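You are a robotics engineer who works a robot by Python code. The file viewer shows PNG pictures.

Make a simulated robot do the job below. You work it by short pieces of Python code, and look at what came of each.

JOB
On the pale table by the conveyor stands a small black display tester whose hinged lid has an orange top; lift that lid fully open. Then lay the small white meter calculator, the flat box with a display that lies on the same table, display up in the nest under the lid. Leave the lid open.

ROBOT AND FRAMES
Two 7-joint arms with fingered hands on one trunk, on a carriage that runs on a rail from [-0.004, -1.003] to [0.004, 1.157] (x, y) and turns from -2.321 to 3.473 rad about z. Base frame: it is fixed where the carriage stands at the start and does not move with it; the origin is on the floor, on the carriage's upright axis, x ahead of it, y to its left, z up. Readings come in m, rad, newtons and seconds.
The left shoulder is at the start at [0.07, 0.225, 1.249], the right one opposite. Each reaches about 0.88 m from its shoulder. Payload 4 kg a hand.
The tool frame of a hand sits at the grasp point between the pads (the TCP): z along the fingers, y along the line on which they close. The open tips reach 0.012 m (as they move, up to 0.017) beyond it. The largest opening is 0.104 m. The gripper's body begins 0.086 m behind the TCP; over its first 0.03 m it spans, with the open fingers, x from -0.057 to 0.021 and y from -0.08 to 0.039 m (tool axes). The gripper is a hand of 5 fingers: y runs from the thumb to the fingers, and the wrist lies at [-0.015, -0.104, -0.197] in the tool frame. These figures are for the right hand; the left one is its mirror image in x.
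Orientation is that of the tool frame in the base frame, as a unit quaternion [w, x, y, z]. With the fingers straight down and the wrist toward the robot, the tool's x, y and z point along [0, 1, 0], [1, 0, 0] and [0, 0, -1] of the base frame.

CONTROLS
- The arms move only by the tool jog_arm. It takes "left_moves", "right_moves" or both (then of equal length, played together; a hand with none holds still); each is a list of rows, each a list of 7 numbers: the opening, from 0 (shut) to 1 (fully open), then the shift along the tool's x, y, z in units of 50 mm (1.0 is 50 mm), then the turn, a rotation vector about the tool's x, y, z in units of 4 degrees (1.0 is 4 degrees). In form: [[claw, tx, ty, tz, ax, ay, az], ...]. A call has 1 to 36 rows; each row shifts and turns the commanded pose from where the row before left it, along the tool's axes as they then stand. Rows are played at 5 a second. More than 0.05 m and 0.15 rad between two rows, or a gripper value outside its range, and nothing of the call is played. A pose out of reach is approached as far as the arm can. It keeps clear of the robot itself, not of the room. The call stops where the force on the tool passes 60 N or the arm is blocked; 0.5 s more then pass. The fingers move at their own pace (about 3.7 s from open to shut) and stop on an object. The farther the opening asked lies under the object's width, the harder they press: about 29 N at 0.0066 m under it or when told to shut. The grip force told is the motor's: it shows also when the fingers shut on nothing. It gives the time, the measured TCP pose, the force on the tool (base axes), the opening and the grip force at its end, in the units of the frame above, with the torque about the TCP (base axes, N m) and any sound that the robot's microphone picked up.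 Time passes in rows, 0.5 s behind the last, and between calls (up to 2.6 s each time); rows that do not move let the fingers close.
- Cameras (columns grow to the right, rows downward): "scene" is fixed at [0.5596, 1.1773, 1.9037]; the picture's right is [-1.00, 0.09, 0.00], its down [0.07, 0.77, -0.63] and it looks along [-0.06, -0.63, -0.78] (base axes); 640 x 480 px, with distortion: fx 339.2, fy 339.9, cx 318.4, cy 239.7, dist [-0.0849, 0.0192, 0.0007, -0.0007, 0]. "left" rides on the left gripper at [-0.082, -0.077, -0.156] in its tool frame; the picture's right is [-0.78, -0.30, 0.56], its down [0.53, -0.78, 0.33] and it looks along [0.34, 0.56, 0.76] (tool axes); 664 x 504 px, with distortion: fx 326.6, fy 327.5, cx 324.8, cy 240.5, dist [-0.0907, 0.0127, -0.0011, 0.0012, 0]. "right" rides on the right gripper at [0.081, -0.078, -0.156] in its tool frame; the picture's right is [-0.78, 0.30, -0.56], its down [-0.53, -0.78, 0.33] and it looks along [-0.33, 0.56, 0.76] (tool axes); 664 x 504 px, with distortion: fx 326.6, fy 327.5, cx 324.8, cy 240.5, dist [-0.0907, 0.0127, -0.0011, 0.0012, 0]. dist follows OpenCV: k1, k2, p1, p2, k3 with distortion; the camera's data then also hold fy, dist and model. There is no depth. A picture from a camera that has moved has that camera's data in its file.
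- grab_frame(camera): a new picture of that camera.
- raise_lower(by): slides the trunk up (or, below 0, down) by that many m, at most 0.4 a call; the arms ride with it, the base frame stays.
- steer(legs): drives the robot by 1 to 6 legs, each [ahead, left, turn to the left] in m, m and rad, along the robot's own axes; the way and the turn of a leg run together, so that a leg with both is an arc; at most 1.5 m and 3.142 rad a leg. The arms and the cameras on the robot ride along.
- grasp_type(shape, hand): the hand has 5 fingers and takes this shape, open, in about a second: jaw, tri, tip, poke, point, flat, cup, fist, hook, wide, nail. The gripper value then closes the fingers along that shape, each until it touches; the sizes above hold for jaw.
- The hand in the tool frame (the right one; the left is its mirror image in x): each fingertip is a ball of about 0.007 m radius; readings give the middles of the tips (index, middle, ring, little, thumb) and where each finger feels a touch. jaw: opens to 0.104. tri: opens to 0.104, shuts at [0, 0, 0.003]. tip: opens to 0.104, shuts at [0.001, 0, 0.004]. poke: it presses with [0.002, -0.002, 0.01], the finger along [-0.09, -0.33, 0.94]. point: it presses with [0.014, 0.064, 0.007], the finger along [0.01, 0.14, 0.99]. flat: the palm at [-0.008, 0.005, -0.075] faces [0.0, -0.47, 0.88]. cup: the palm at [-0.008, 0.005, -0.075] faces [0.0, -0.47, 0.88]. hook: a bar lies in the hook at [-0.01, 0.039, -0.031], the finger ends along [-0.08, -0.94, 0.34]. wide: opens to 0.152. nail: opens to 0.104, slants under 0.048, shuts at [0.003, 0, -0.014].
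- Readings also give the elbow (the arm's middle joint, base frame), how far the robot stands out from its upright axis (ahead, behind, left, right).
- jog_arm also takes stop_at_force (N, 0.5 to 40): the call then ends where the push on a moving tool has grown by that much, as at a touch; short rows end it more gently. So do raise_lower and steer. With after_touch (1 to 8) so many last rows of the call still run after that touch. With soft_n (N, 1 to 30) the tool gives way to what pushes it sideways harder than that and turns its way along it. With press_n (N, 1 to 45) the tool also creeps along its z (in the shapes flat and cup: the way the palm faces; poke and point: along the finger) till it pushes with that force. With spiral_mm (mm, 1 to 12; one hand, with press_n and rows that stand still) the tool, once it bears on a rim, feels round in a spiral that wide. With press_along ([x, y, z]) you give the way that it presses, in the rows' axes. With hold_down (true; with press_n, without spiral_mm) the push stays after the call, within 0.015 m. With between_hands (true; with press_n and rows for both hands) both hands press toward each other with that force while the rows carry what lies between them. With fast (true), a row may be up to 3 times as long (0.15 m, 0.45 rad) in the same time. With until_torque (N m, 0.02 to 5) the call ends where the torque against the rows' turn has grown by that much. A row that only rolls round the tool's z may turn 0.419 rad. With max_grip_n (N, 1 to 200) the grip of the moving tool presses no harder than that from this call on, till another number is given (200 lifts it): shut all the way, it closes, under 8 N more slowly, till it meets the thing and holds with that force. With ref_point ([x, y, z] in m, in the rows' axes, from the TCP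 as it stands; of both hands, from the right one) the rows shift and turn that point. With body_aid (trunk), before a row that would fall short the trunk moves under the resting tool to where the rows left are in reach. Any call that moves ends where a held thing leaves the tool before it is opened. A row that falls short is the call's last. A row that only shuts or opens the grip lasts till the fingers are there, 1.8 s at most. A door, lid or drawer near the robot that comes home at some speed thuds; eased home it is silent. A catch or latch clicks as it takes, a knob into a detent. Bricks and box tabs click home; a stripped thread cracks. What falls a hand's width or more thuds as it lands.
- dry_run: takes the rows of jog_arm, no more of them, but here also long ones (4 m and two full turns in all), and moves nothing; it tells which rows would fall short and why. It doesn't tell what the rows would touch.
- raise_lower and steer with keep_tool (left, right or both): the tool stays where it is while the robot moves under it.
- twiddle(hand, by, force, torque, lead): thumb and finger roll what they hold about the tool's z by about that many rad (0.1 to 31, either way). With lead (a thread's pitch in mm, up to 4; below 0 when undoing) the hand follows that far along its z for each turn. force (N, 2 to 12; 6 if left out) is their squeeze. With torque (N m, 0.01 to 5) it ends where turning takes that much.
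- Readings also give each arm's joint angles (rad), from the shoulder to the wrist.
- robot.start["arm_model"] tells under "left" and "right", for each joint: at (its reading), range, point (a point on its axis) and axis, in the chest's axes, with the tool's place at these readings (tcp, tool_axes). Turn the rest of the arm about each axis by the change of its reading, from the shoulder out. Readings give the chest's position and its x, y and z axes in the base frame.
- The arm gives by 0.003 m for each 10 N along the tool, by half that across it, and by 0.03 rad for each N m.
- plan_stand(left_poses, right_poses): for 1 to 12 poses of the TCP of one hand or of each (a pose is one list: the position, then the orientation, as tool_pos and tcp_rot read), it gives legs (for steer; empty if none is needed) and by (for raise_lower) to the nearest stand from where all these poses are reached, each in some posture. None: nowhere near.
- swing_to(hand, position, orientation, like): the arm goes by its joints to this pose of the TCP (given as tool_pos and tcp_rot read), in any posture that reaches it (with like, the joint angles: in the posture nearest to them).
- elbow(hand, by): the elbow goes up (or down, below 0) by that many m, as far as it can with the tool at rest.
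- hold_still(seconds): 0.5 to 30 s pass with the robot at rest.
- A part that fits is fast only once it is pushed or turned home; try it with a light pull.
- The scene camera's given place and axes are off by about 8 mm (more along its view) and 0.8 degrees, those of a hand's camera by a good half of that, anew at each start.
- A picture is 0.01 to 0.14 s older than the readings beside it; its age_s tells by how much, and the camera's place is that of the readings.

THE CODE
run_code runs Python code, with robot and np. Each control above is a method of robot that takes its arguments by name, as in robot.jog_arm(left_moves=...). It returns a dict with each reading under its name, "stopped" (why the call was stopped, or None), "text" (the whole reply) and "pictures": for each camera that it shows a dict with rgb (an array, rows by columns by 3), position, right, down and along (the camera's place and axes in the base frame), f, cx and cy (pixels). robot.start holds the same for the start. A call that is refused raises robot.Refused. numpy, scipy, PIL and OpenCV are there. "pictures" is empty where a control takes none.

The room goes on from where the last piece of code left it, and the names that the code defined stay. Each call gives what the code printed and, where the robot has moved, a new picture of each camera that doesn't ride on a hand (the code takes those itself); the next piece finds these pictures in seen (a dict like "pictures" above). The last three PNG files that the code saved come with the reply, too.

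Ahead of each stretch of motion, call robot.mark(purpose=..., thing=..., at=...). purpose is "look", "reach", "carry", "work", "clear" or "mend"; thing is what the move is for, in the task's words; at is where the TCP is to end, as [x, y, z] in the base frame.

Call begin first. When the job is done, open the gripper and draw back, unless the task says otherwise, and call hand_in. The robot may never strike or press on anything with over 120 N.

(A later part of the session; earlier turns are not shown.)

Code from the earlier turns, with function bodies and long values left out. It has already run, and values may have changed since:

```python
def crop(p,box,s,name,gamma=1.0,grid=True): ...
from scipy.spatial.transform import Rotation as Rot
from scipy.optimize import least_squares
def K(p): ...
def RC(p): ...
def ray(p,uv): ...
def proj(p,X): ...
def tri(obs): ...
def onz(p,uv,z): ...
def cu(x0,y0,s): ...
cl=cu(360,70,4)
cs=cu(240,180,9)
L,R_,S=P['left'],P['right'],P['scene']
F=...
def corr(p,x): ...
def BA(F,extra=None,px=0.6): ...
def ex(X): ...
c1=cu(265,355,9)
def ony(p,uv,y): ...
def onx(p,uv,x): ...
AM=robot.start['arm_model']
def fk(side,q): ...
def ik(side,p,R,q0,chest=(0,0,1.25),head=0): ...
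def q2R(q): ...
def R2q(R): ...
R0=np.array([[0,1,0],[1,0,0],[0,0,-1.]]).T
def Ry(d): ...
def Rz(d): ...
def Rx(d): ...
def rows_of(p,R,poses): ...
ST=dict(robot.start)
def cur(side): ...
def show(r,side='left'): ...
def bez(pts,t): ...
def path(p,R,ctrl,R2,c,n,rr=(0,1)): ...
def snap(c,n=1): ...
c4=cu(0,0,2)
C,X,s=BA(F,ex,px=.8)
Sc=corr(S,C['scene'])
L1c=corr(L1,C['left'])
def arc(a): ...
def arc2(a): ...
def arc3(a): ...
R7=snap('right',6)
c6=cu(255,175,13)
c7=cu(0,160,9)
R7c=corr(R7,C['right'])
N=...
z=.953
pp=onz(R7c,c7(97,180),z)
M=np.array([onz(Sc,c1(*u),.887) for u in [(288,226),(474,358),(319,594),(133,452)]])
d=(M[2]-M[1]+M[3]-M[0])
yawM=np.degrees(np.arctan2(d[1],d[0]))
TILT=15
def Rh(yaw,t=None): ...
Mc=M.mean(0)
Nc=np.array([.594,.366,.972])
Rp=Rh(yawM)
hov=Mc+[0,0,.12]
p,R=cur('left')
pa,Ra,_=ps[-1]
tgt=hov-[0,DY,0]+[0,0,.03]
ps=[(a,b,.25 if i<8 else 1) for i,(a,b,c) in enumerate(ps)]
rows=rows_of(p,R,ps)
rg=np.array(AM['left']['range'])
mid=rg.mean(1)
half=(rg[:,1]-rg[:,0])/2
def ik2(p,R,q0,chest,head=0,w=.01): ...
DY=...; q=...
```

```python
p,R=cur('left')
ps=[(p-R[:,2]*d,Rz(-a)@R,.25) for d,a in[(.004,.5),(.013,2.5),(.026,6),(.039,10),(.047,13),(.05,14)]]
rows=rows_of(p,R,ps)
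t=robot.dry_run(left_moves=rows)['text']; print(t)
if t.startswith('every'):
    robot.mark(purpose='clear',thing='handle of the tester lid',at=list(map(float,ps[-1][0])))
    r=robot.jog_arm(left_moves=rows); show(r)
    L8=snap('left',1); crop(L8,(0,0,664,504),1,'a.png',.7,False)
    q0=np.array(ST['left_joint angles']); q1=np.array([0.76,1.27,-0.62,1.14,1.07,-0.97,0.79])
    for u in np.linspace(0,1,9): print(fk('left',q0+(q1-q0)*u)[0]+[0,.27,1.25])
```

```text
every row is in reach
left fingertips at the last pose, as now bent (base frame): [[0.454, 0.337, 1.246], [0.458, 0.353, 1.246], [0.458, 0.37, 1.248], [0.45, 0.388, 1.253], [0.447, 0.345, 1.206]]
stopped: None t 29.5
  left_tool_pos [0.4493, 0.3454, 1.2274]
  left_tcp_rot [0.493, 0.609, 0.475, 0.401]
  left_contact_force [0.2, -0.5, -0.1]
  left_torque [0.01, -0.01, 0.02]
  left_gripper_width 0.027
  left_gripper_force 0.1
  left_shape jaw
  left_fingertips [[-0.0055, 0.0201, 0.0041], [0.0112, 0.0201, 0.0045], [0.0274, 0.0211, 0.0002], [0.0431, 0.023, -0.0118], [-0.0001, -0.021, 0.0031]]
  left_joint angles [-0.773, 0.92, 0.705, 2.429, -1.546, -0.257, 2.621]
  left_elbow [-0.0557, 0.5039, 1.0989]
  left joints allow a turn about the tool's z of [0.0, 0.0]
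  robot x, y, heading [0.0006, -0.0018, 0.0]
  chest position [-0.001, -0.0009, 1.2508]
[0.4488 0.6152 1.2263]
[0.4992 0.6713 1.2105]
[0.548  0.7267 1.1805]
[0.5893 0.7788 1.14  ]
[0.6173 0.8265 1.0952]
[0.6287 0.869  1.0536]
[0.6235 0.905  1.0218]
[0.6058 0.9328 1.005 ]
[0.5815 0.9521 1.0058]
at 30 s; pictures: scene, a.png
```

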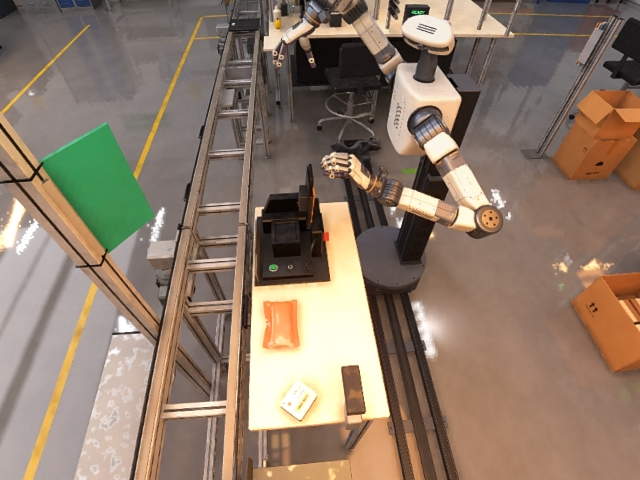

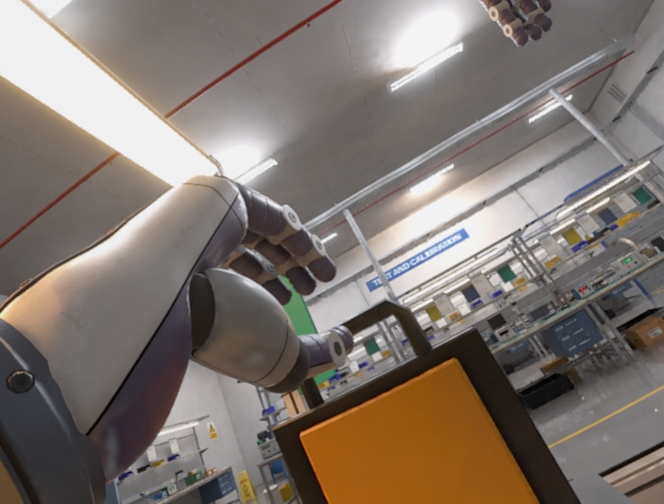

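```python
robot.mark(purpose='reach',thing='white meter calculator',at=list(map(float,Mc)))
r=robot.steer(legs=[[0.001,0.27,0]]); show(r)
R9=snap('right',6); crop(R9,(0,0,664,504),1,'c.png',.6,False)
if not r['stopped']:
    hov=Mc+[0,-0.01,.15]
    r=robot.swing_to(hand='left',position=list(map(float,hov)),orientation=R2q(Rp),like=[0.78,1.27,-0.64,1.2,1.07,-1.0,0.85]); show(r)
    L9=snap('left',4); crop(L9,(0,0,664,504),2,'a.png',1.0)
```

```text
stopped: None t 32.1
  left_tool_pos [0.4498, 0.6109, 1.2263]
  left_tcp_rot [0.494, 0.61, 0.472, 0.4]
  left_contact_force [-0.2, 0.1, -0.6]
  left_torque [0.03, -0.01, 0.01]
  left_gripper_width 0.027
  left_gripper_force 0.1
  left_shape jaw
  left_fingertips [[-0.0055, 0.0201, 0.0041], [0.0112, 0.0201, 0.0045], [0.0274, 0.0211, 0.0002], [0.0431, 0.023, -0.0118], [-0.0001, -0.021, 0.0031]]
  left_joint angles [-0.775, 0.923, 0.707, 2.426, -1.583, -0.258, 2.663]
  left_elbow [-0.0521, 0.7748, 1.1003]
  robot x, y, heading [-0.0001, 0.2698, -0.006]
  chest position [0.001, 0.2674, 1.2506]
stopped: None t 36.1
  left_tool_pos [0.5809, 0.9246, 1.036]
  left_tcp_rot [0.123, 0.328, 0.936, -0.045]
  left_contact_force [0.1, 1.1, 0.5]
  left_torque [0.01, 0.02, 0.0]
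  left_gripper_width 0.027
  left_gripper_force 0.0
  left_shape jaw
  left_fingertips [[-0.0055, 0.0201, 0.0041], [0.0112, 0.0201, 0.0045], [0.0274, 0.0211, 0.0002], [0.0431, 0.023, -0.0118], [-0.0001, -0.021, 0.0031]]
  left_joint angles [0.771, 1.311, -0.604, 1.269, 1.042, -1.065, 0.895]
  left_elbow [0.1501, 0.8198, 1.1906]
  robot x, y, heading [-0.0001, 0.2699, -0.006]
  chest position [0.002, 0.2676, 1.2505]
at 36 s; pictures: scene, c.png, a.png
```

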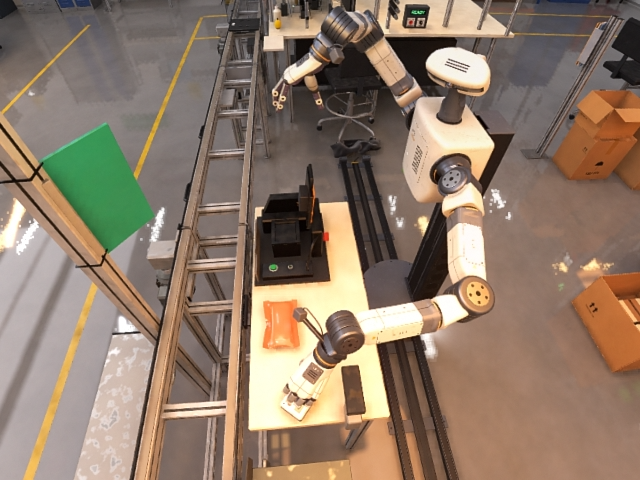

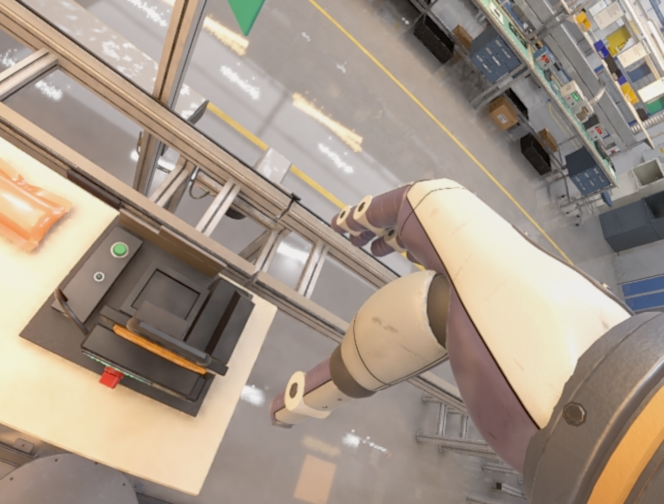

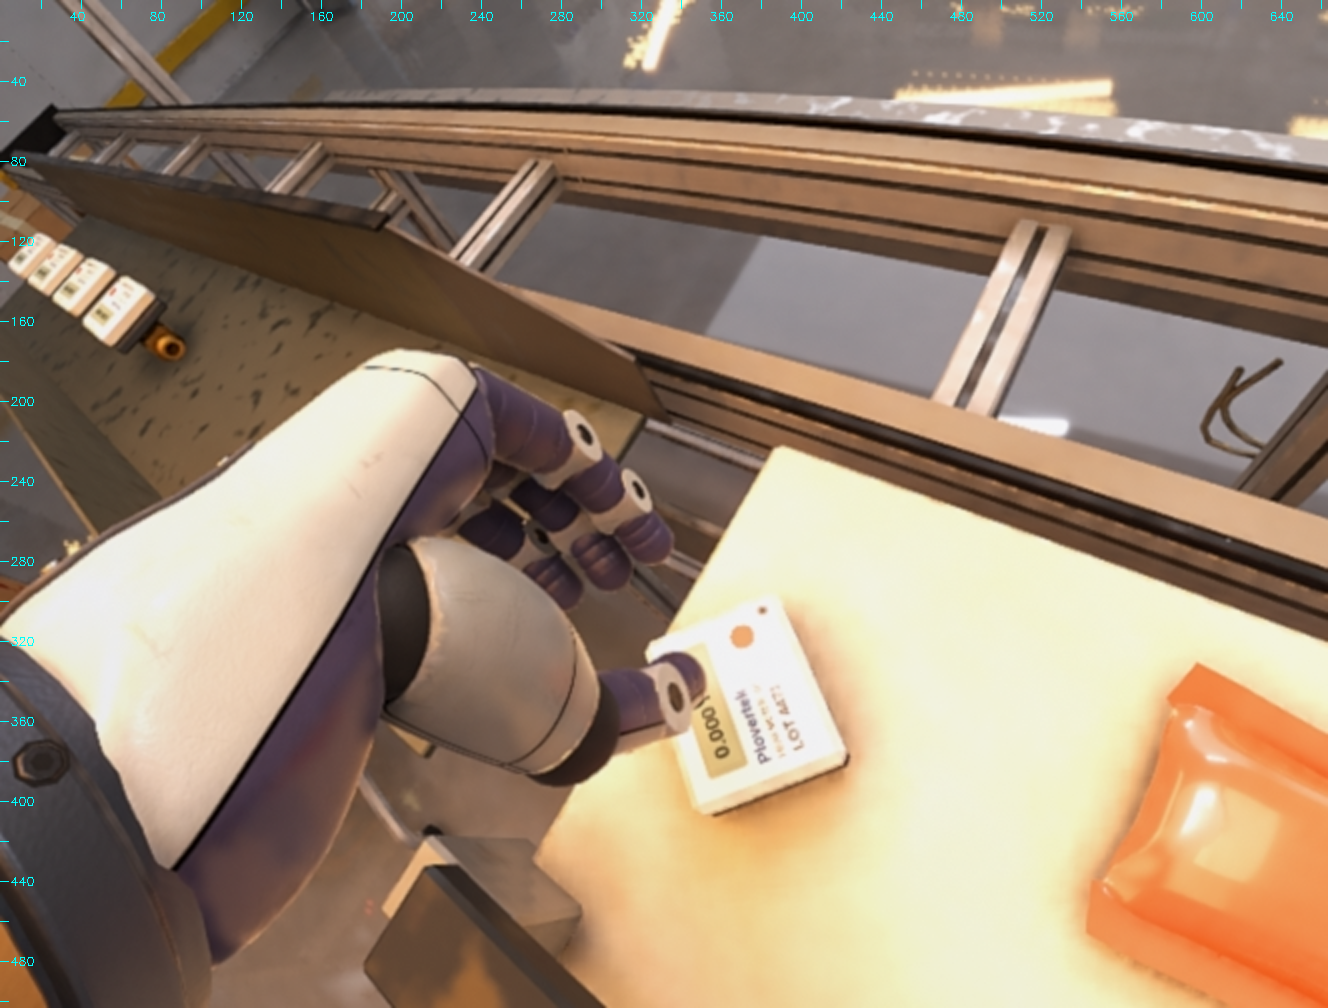

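```python
L9c=corr(L9,C['left'])
crop(L9,(305,280,445,420),8,'a.png',3.0)
crop(R9,(90,220,260,390),6,'b.png',.5)
print('stapler',tri([(L9c,c4(430,868)),(Sc,c1(738,530))]),tri([(L9c,c4(366,968)),(Sc,c1(905,518))]))
print('btn',tri([(L9c,c4(742,636)),(Sc,c1(221,440))]),tri([(L9c,c4(763,610)),(Sc,c1(170,436))]))
print('table',tri([(L9c,c4(779,444)),(Sc,(248.3,430))]))
print(proj(L9c,M))
```

```text
stapler (array([0.4539, 0.9959, 0.9529]), array([0.002, 0.002])) (array([0.4058, 0.9974, 0.9515]), array([0.0013, 0.0013]))
btn (array([0.6052, 0.9464, 0.9007]), array([0.0006, 0.0006])) (array([0.621 , 0.9437, 0.9   ]), array([0.0005, 0.0005]))
table (array([0.7242, 0.9981, 0.8601]), array([0.0004, 0.0004]))
[[426.4135 377.8643]
 [351.4065 406.5486]
 [325.4777 323.4309]
 [389.3197 296.5399]]
at 36 s; pictures: a.png, b.png
```

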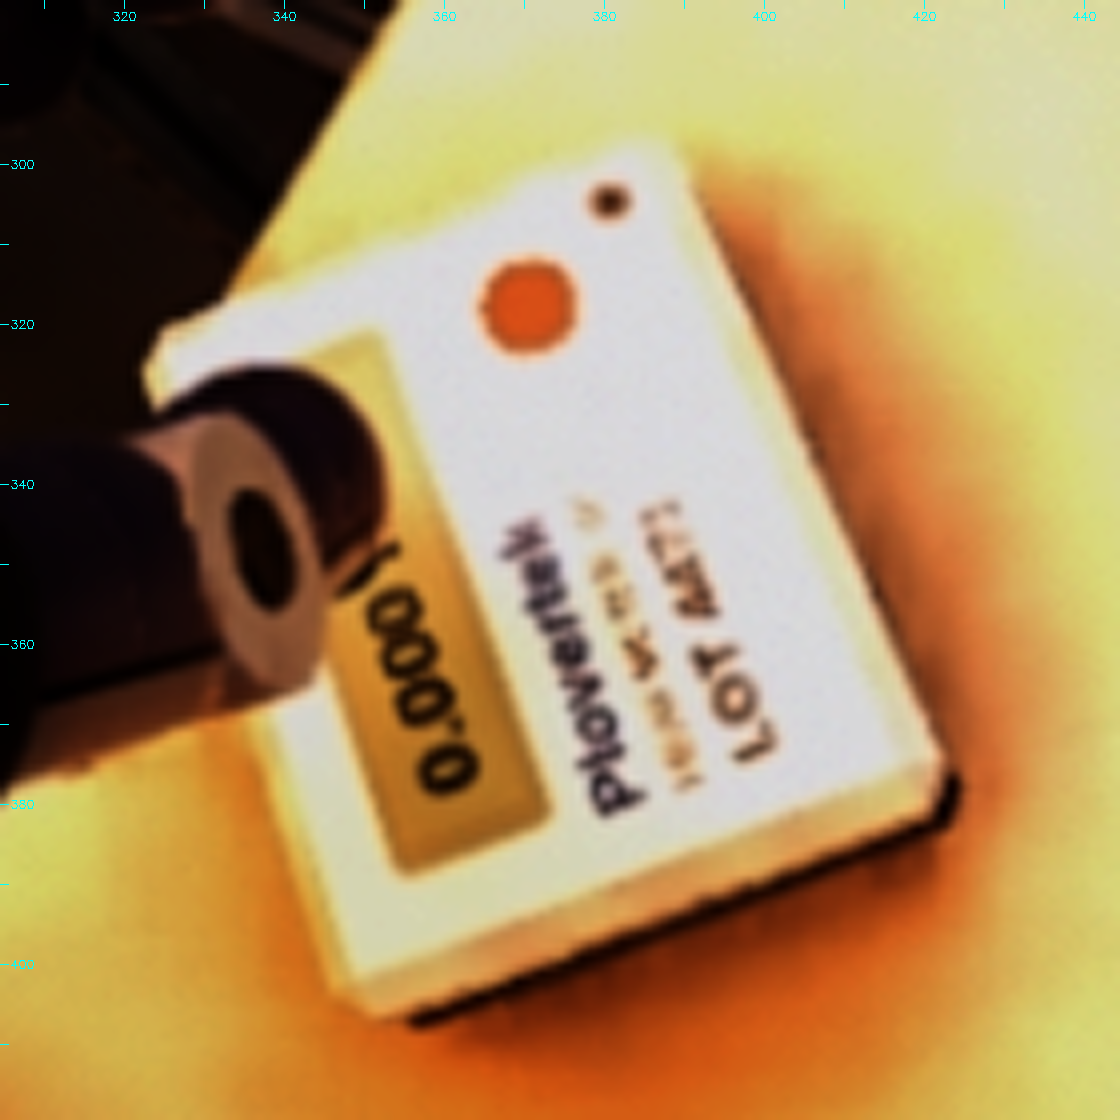

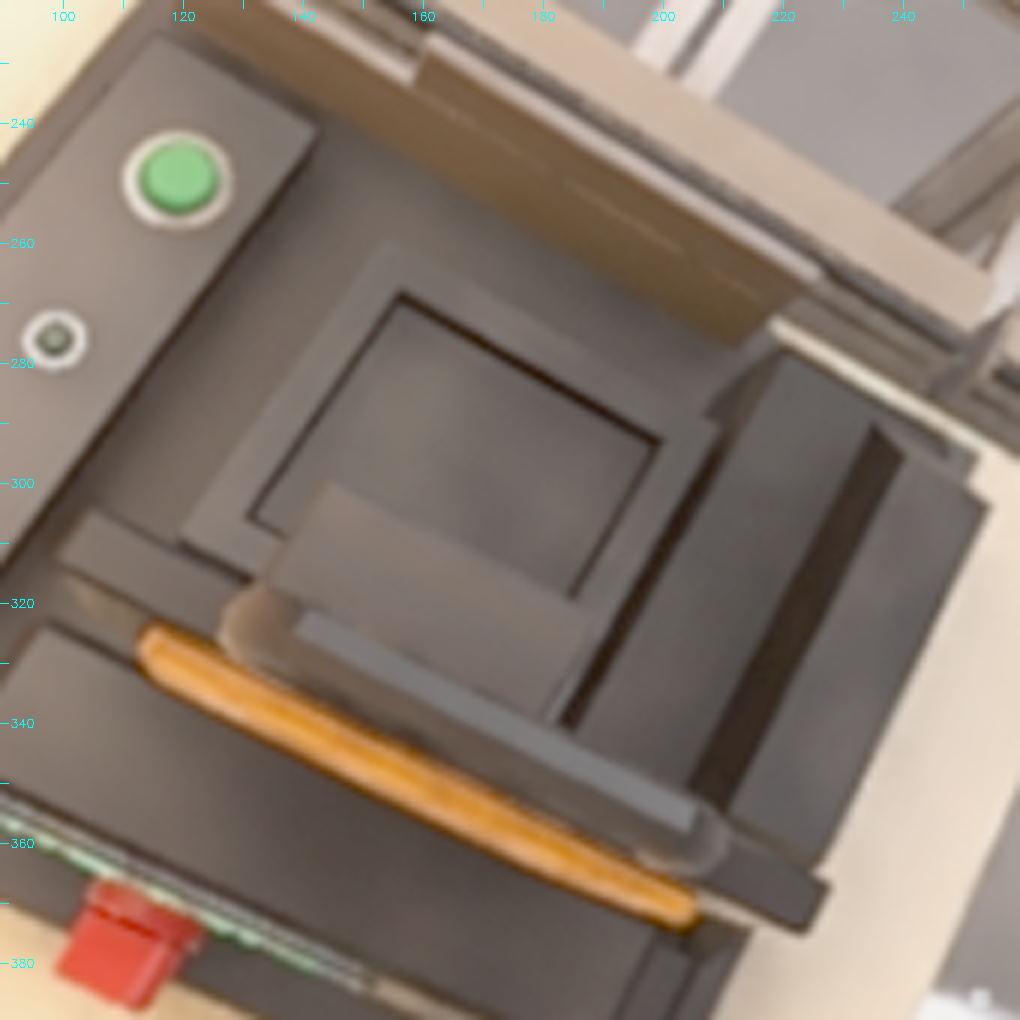

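```python
c8=cu(305,280,8)
Mt=np.array([onz(L9c,c8(*u),.899) for u in [(912,762),(358,980),(165,345),(655,135)]]); print(Mt,Mt.mean(0),np.linalg.norm(Mt-np.roll(Mt,1,0),axis=1))
for i in range(4):
    d=Mt[(i+1)%4]-Mt[i]; print(np.degrees(np.arctan2(d[1],d[0]))%90)
p,R=cur('left'); tg=np.r_[Mt.mean(0)[:2],.945]
rows=rows_of(p,R,path(p,R,[tg],Rp,1,13))
r=robot.jog_arm(left_moves=rows); show(r)
L10=snap('left',4); crop(L10,(260,230,450,420),6,'a.png',2.0); S10=snap('scene',4); crop(S10,(255,335,385,445),8,'b.png',1.5)
```

```text
[[0.5802 0.8844 0.899 ]
 [0.529  0.926  0.899 ]
 [0.5787 0.9857 0.899 ]
 [0.6303 0.9433 0.899 ]] [0.5796 0.9349 0.899 ] [0.0772 0.0659 0.0777 0.0668]
50.94050959278499
50.261170028465926
50.52196381958963
49.590917912507905
stopped: None t 39.0
  left_tool_pos [0.5791, 0.9363, 0.9448]
  left_tcp_rot [0.121, 0.333, 0.934, -0.043]
  left_contact_force [0.4, -0.7, 0.4]
  left_torque [0.0, 0.04, 0.02]
  left_gripper_width 0.0979
  left_gripper_force 0.0
  left_shape jaw
  left_fingertips [[-0.006, 0.0575, 0.0033], [0.0114, 0.0583, 0.0044], [0.0274, 0.0591, 0.0003], [0.0431, 0.0556, -0.0188], [-0.0004, -0.0588, 0.0018]]
  left_joint angles [0.625, 1.251, -0.632, 1.168, 1.021, -0.852, 0.897]
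  left_elbow [0.1522, 0.8143, 1.1648]
  left joints allow a turn about the tool's z of [1.222, -1.396]
  robot x, y, heading [-0.0001, 0.2699, -0.006]
  chest position [0.002, 0.2676, 1.2505]
at 40 s; pictures: scene, a.png, b.png
```

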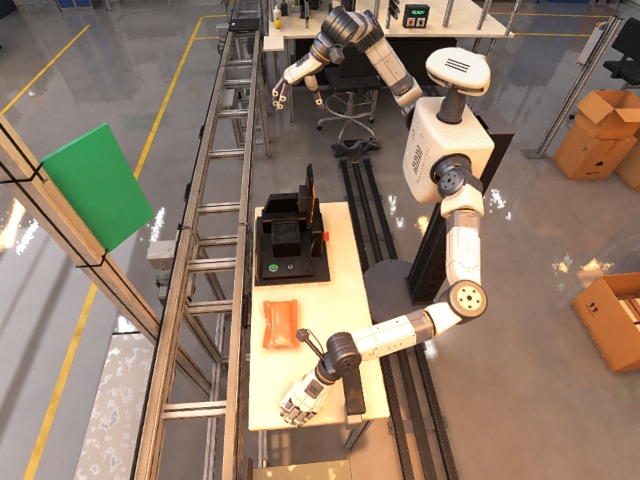

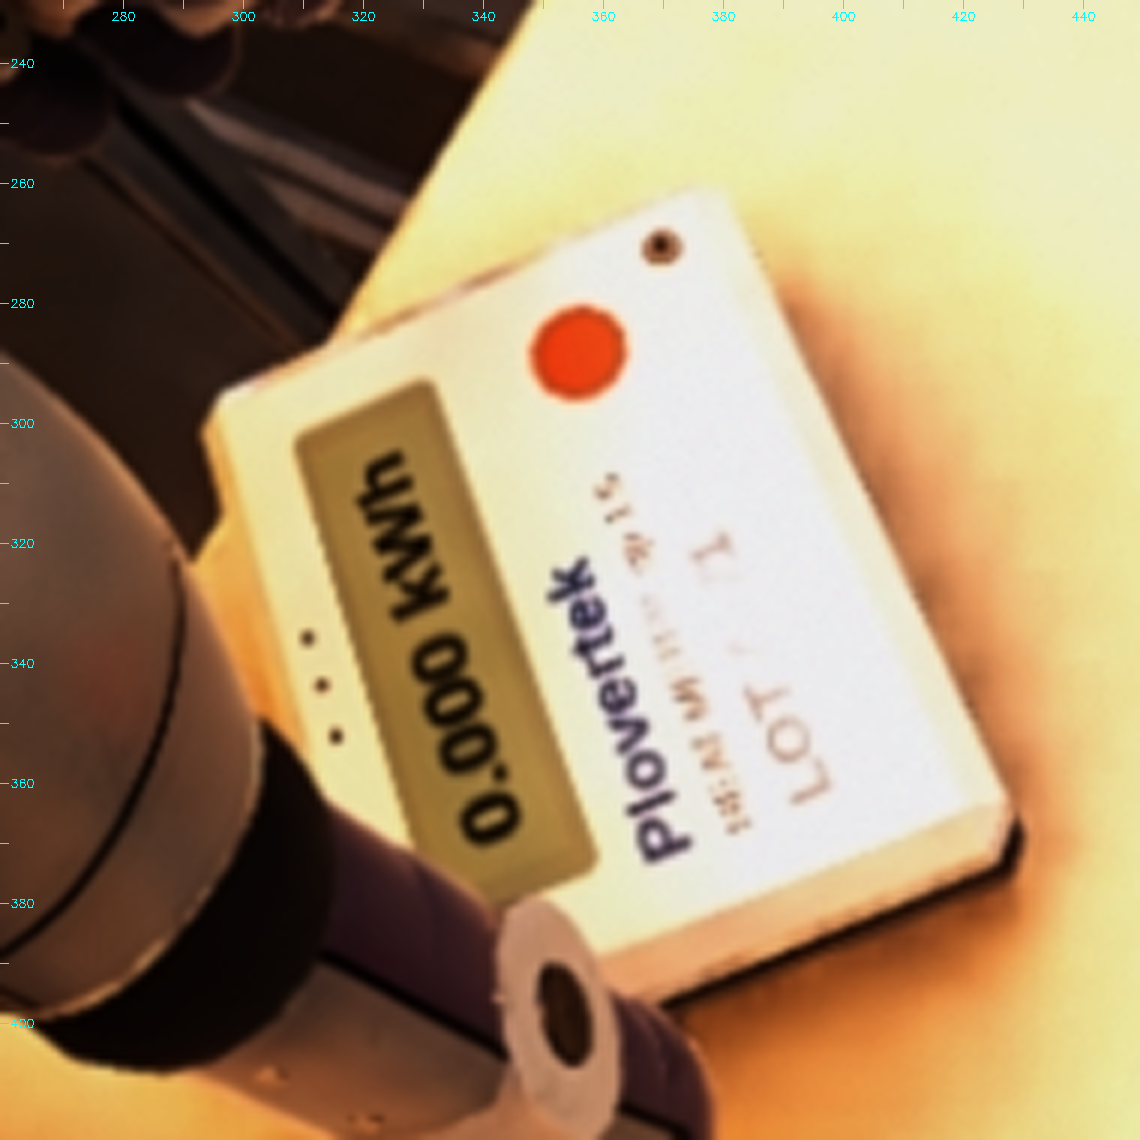

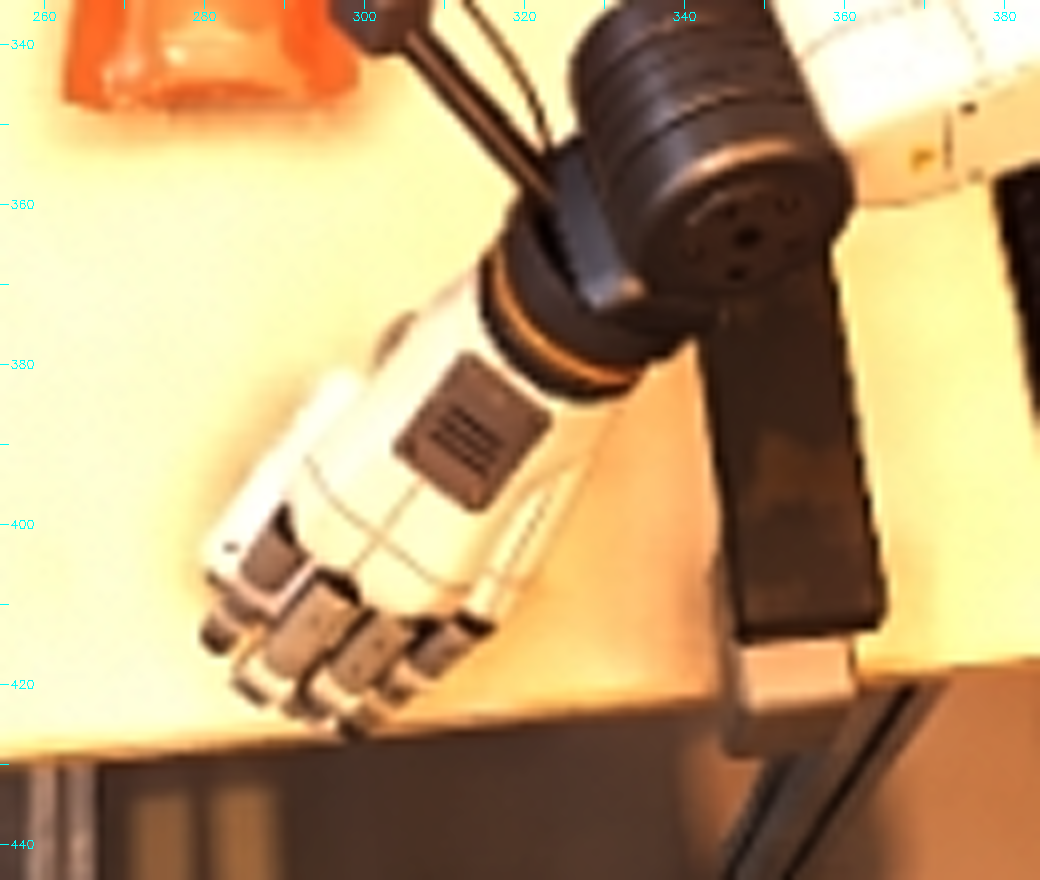

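```python
c9=cu(260,230,6); c10=cu(90,220,6)
F['btn']=[(L9,c8(529,305)),(L10,c9(578,353)),(S,c1(221,440))]
F['dot']=[(L9,c8(609,201)),(L10,c9(661,247)),(S,c1(170,436))]
F['d1']=[(L9,c8(553,822)),(L10,c9(603,870))]
F['d2']=[(L9,c8(381,324)),(L10,c9(431,374))]
F['table++']=[(L9,c4(779,444)),(S,(248.3,430))]
F['green'].append((R9,c10(179,177)))
F['key']=[(L,cl(211,641)),(S,cs(453,781)),(R9,c10(55,339))]
F['p++']=N['p++']+[(R9,c10(399,290))]; F['p+-']=N['p+-']+[(R9,c10(663,440))]
F['p-+']=[(S,c6(546,850)),(R9,c10(246,518))]; F['p--']=N['p--']
F['n+-']=N['n+-']+[(R9,c10(720,428))]; F['n--']=N['n--']
F['n-+']=[(R9,c10(178,538)),(S,c6(590,875))]
F['base-+'].append((R9,(19.5,334))); F['base--'].append((R9,(196,417))); F['table+-'].append((R9,(277,308)));F['table--'].append((R9,(198,496)))
def ex(X):
    z=[X[k][2] for k in['o++','o+-','o--','o-+']]; t=[X[k][2] for k in ['table+-','table--','table-+','table++']]
    n=[X[k][2] for k in['p++','p+-','p--','p-+','n+-','n--','n-+']]; m=[X[k][2] for k in ['btn','dot','d1','d2']]
    return list((z-np.mean(z))/.001)+list((t-np.mean(t))/.001)+list((n-np.mean(n))/.0005)+list((m-np.mean(m))/.0005)
C,X,s=BA(F,ex,px=.8)
print(C,s.cost)
for k in X: print(k,X[k])
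Sc=corr(S,C['scene']);L9c=corr(L9,C['left']);L10c=corr(L10,C['left']);R9c=corr(R9,C['right'])
zt=X['btn'][2]
Mt=np.array([onz(L9c,c8(*u),zt) for u in [(912,762),(358,980),(165,345),(655,135)]]); print(Mt,Mt.mean(0),np.linalg.norm(Mt-np.roll(Mt,1,0),axis=1))
print([onz(L10c,c9(*u),zt) for u in [(975,808),(222,405),(705,190)]])
print('pad',tri([(R9c,c10(330,482)),(Sc,c6(582,293))]),tri([(R9c,c10(592,610)),(Sc,c6(577,133))]))
```

```text
{'scene': array([ 0.0057,  0.0008, -0.0019, -0.0029,  0.0055, -0.0066]), 'left': array([ 0.0017, -0.0002,  0.0053,  0.0061, -0.006 , -0.006 ]), 'right': array([ 0.0006, -0.0016,  0.0006,  0.0082, -0.0018, -0.0061])} 28.106252573763356
o++ [0.6423 0.4067 1.033 ]
o+- [0.6431 0.297  1.0331]
o-- [0.5126 0.2968 1.033 ]
o-+ [0.5129 0.4076 1.0328]
lid+- [0.6525 0.2775 1.0242]
lid-- [0.5034 0.2776 1.027 ]
lid++ [0.6519 0.4251 1.0282]
lid-+ [0.5041 0.4241 1.0246]
h+ [0.6873 0.3874 1.0246]
h- [0.6899 0.3173 1.0238]
green [0.6446 0.487  0.9099]
base-+ [0.447  0.5368 0.8672]
base-- [0.4451 0.2076 0.875 ]
table+- [0.7227 0.1378 0.8611]
side+- [0.6431 0.2375 1.0247]
side-- [0.5331 0.2375 1.0247]
side-+ [0.5326 0.2667 1.0264]
hous-- [0.4649 0.2698 1.0259]
hous-+ [0.4668 0.4343 1.0239]
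hous++ [0.5009 0.4328 1.0226]
table-- [0.3239 0.1368 0.8611]
table-+ [0.3254 0.9979 0.8609]
base+- [0.7112 0.2074 0.8755]
btn [0.6055 0.9458 0.897 ]
dot [0.6216 0.9433 0.897 ]
d1 [0.5561 0.9139 0.8969]
d2 [0.5951 0.9613 0.8969]
table++ [0.7241 0.997  0.8608]
key [0.585  0.4873 0.9029]
p++ [0.6343 0.4117 0.9578]
p+- [0.6342 0.3218 0.9579]
p-+ [0.556  0.4117 0.9578]
p-- [0.5563 0.3211 0.9579]
n+- [0.6467 0.3094 0.9578]
n-- [0.5442 0.3088 0.9578]
n-+ [0.5432 0.4234 0.9578]
[[0.5805 0.8839 0.897 ]
 [0.5291 0.9255 0.897 ]
 [0.5789 0.9855 0.897 ]
 [0.6307 0.943  0.897 ]] [0.5798 0.9345 0.897 ] [0.0776 0.0662 0.078  0.0671]
[array([0.581 , 0.8826, 0.897 ]), array([0.5798, 0.9843, 0.897 ]), array([0.6308, 0.9415, 0.897 ])]
pad (array([0.5355, 0.3958, 1.1512]), array([0.0011, 0.0011])) (array([0.5352, 0.3402, 1.1541]), array([0.0006, 0.0006]))
at 40 s; pictures: none, as the robot has not moved
```

```python
yawM=50.3; Rp=Rh(yawM); Gm=np.array([.580,.934,.8895])
p,R=cur('left')
rows=rows_of(p,R,path(p,R,[Gm+[0,0,.03],Gm],Rp,1,9,rr=(0,.5)))
robot.mark(purpose='reach',thing='white meter calculator',at=list(map(float,Gm)))
r=robot.jog_arm(left_moves=rows,stop_at_force=5); show(r)
L11=snap('left',4); crop(L11,(220,190,450,420),5,'a.png',1.5)
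if not r['stopped'] and 'left_touch' not in r:
    r=robot.jog_arm(left_moves=[[0,0,0,0,0,0,0]]*2,max_grip_n=18); show(r)
    L12=snap('left',4); crop(L12,(220,190,450,420),5,'b.png',1.5)
```

```text
stopped: None t 42.6
  left_tool_pos [0.5803, 0.9339, 0.8902]
  left_tcp_rot [0.126, 0.338, 0.932, -0.044]
  left_contact_force [-0.1, -0.6, 0.1]
  left_torque [-0.01, 0.0, -0.01]
  left_gripper_width 0.0979
  left_gripper_force 0.0
  left_shape jaw
  left_fingertips [[-0.006, 0.0575, 0.0033], [0.0114, 0.0583, 0.0044], [0.0274, 0.0591, 0.0003], [0.0431, 0.0556, -0.0188], [-0.0004, -0.0588, 0.0018]]
  left_joint angles [0.569, 1.18, -0.642, 1.082, 1.009, -0.738, 0.88]
  left_elbow [0.1621, 0.8021, 1.1428]
  left joints allow a turn about the tool's z of [0.349, -1.222]
  robot x, y, heading [-0.0001, 0.2699, -0.006]
  chest position [0.002, 0.2676, 1.2505]
stopped: None t 45.2
  left_tool_pos [0.5801, 0.9338, 0.8905]
  left_tcp_rot [0.126, 0.338, 0.932, -0.044]
  left_contact_force [0.0, 0.0, -0.8]
  left_mean force [0.13, 0.06, -0.11]
  left_torque [0.02, -0.02, -0.01]
  left_gripper_width 0.0841
  left_gripper_force 18.2
  left_shape jaw
  left_fingertips [[-0.0051, 0.0507, 0.0045], [0.0112, 0.0482, 0.0045], [0.0273, 0.0481, 0.0], [0.0429, 0.0469, -0.0147], [-0.0007, -0.0468, 0.003]]
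  left_touch [[-0.0064, 0.0443, -0.0046], [0.0115, 0.0434, 0.0038], [0.0272, 0.0433, -0.0004], None, [-0.0011, -0.0407, 0.0016]]
  left_joint angles [0.569, 1.18, -0.641, 1.084, 1.009, -0.74, 0.878]
  left_elbow [0.1621, 0.8021, 1.1428]
  right_mean force [0.1, 0.11, -0.13]
  left joints allow a turn about the tool's z of [0.349, -1.222]
  robot x, y, heading [-0.0001, 0.2699, -0.006]
  chest position [0.0019, 0.2675, 1.2505]
at 45 s; pictures: scene, a.png, b.png
```

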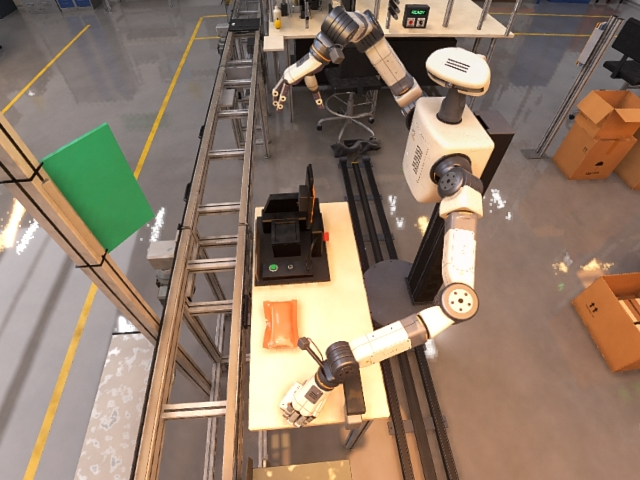

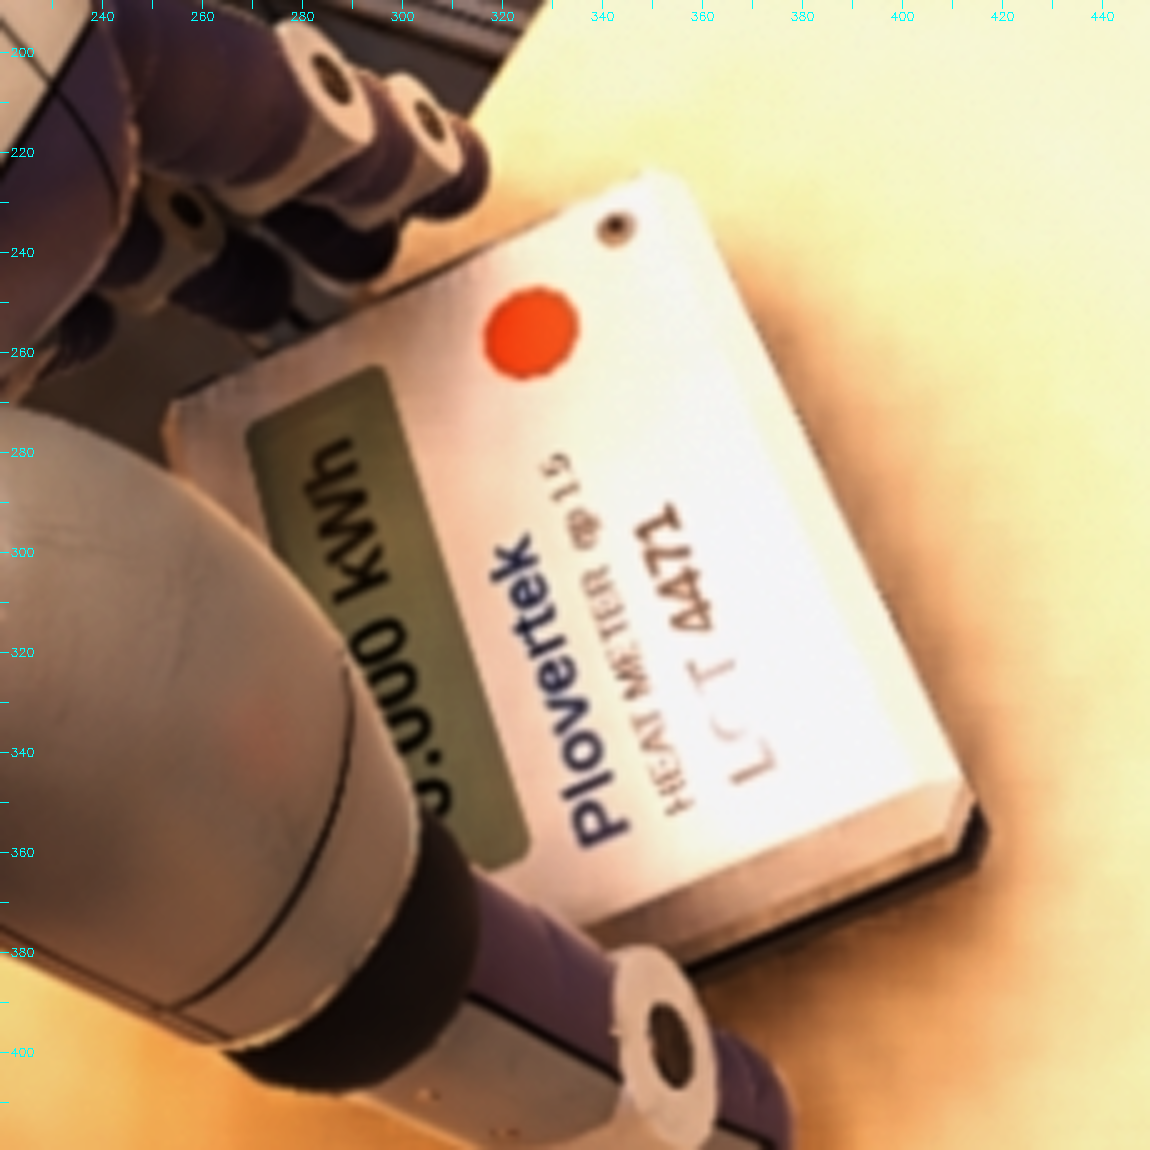

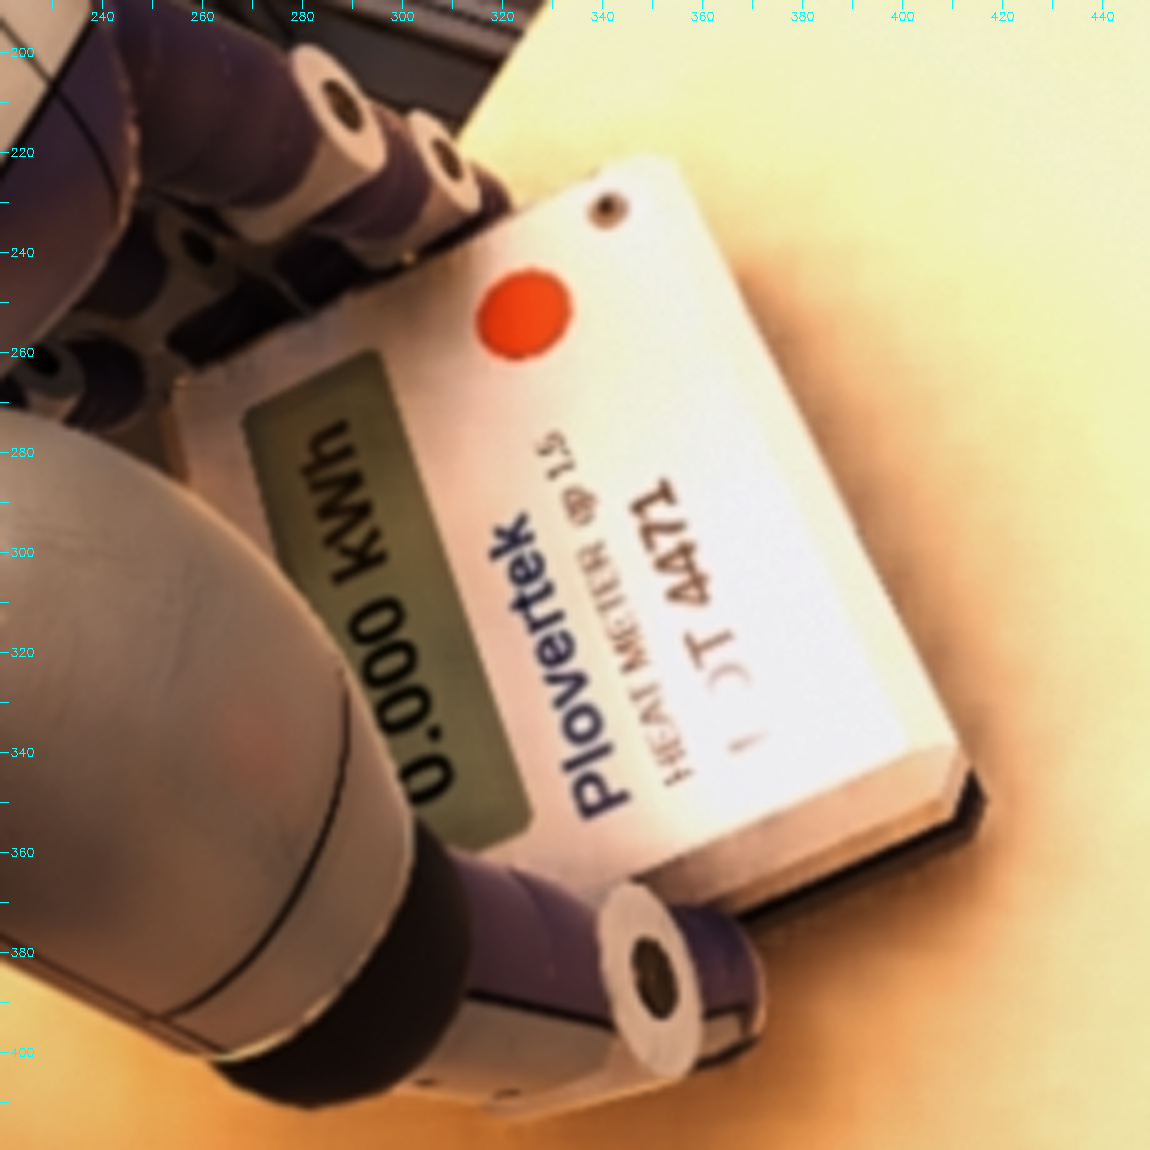

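```python
p,R=cur('left'); Pg,Rgm=p,R
Rn=Rh(-90); hovN=np.array([.597,.368,1.012])
ps=path(p,R,[p+[0,0,.2],p+[0.02,-.1,.19],np.array([.625,.55,1.05]),hovN+[.012,.02,.04],hovN],Rn,0,36,rr=(.07,.88))
rows=rows_of(p,R,ps); a=np.array(rows)
print(np.linalg.norm(a[:,1:4],axis=1).max(),np.radians(4*np.linalg.norm(a[:,4:],axis=1).max()))
for pp,RR,_ in ps[::2]: print(pp,pp+RR@[-.082,-.077,-.156],RR[:,1])
t=robot.dry_run(left_moves=rows)['text']; print(t)
```

```text
0.5676342724831851 0.12570356980728606
[0.5801 0.9338 0.8921] [0.5595 0.85   1.0639] [0.6407 0.7678 0.0032]
[0.5801 0.9336 0.9039] [0.5595 0.8498 1.0758] [0.6407 0.7678 0.0032]
[0.5804 0.9322 0.9263] [0.5598 0.8485 1.0982] [0.6407 0.7678 0.0032]
[0.5813 0.9272 0.9573] [0.5535 0.8455 1.1292] [0.7048 0.7094 0.0034]
[0.5835 0.913  0.9937] [0.542  0.8372 1.1655] [0.8168 0.5769 0.0037]
[0.5877 0.8822 1.0264] [0.5318 0.8161 1.1982] [0.9158 0.4016 0.0039]
[0.5929 0.8366 1.0468] [0.5238 0.7844 1.2185] [0.982  0.1886 0.004 ]
[0.598  0.7838 1.0565] [0.5185 0.7493 1.2283] [ 0.9988 -0.0492  0.004 ]
[0.6024 0.728  1.06  ] [0.5169 0.714  1.2317] [ 0.9561 -0.2931  0.0037]
[0.6059 0.6714 1.0598] [0.5196 0.6789 1.2315] [ 0.8531 -0.5218  0.0032]
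[0.6083 0.6154 1.0575] [0.5265 0.6438 1.2292] [ 0.6987 -0.7154  0.0026]
[0.6097 0.5616 1.0538] [0.5369 0.6084 1.2256] [ 0.5095 -0.8605  0.0018]
[0.6099 0.5114 1.0492] [0.5493 0.573  1.2211] [ 0.3062 -0.952   0.0011]
[0.6089 0.4662 1.0439] [0.5619 0.5385 1.2158] [ 0.1093 -0.994   0.0004]
[0.6068 0.4275 1.0377] [0.568  0.5045 1.2096] [ 0. -1.  0.]
[0.6037 0.397  1.0302] [0.5649 0.474  1.2022] [ 0. -1.  0.]
[0.6001 0.3769 1.0213] [0.5613 0.4539 1.1932] [ 0. -1.  0.]
[0.5974 0.3687 1.0133] [0.5586 0.4457 1.1852] [ 0. -1.  0.]
every row is in reach
left fingertips at the last pose, as now bent (base frame): [[0.593, 0.316, 1.008], [0.609, 0.319, 1.004], [0.625, 0.319, 1.004], [0.644, 0.32, 1.013], [0.597, 0.413, 1.009]]
at 45 s; pictures: scene
```

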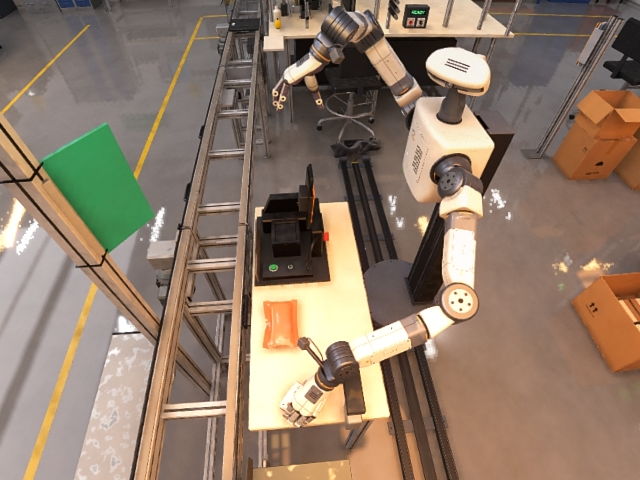

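```python
pre=np.array([.607,.43,1.04])
ps=path(p,R,[p+[0,0,.19],p+[0.02,-.08,.19],np.array([.618,.58,1.055]),pre],Rn,0,34,rr=(.07,1))
rows=rows_of(p,R,ps)
robot.mark(purpose='carry',thing='white meter calculator to the nest',at=[.595,.368,.976])
r=robot.jog_arm(left_moves=rows); show(r)
L13=snap('left',4); crop(L13,(220,120,560,420),4,'a.png',.6)
R13=snap('right',4); crop(R13,(0,120,330,450),3,'b.png',.6)
```

```text
stopped: None t 52.5
  left_tool_pos [0.6093, 0.4286, 1.0388]
  left_tcp_rot [0.0, 0.991, 0.002, -0.133]
  left_contact_force [-0.4, 0.4, -1.4]
  left_torque [0.0, 0.0, -0.02]
  left_gripper_width 0.084
  left_gripper_force 17.5
  left_shape jaw
  left_fingertips [[-0.005, 0.0503, 0.005], [0.0111, 0.0469, 0.004], [0.0265, 0.0475, 0.0015], [0.0429, 0.0469, -0.0147], [0.0016, -0.0471, 0.0029]]
  left_touch [[-0.0046, 0.0417, -0.0037], [0.0104, 0.0417, 0.0036], [0.0272, 0.0418, 0.0016], None, [0.0015, -0.0435, 0.0018]]
  left_joint angles [1.223, 0.421, -0.827, 0.949, 1.656, -1.77, -0.983]
  left_elbow [0.3721, 0.62, 1.1559]
  left joints allow a turn about the tool's z of [0.524, -3.491]
  robot x, y, heading [-0.0001, 0.2699, -0.006]
  chest position [0.0021, 0.2678, 1.2507]
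at 53 s; pictures: scene, a.png, b.png
```

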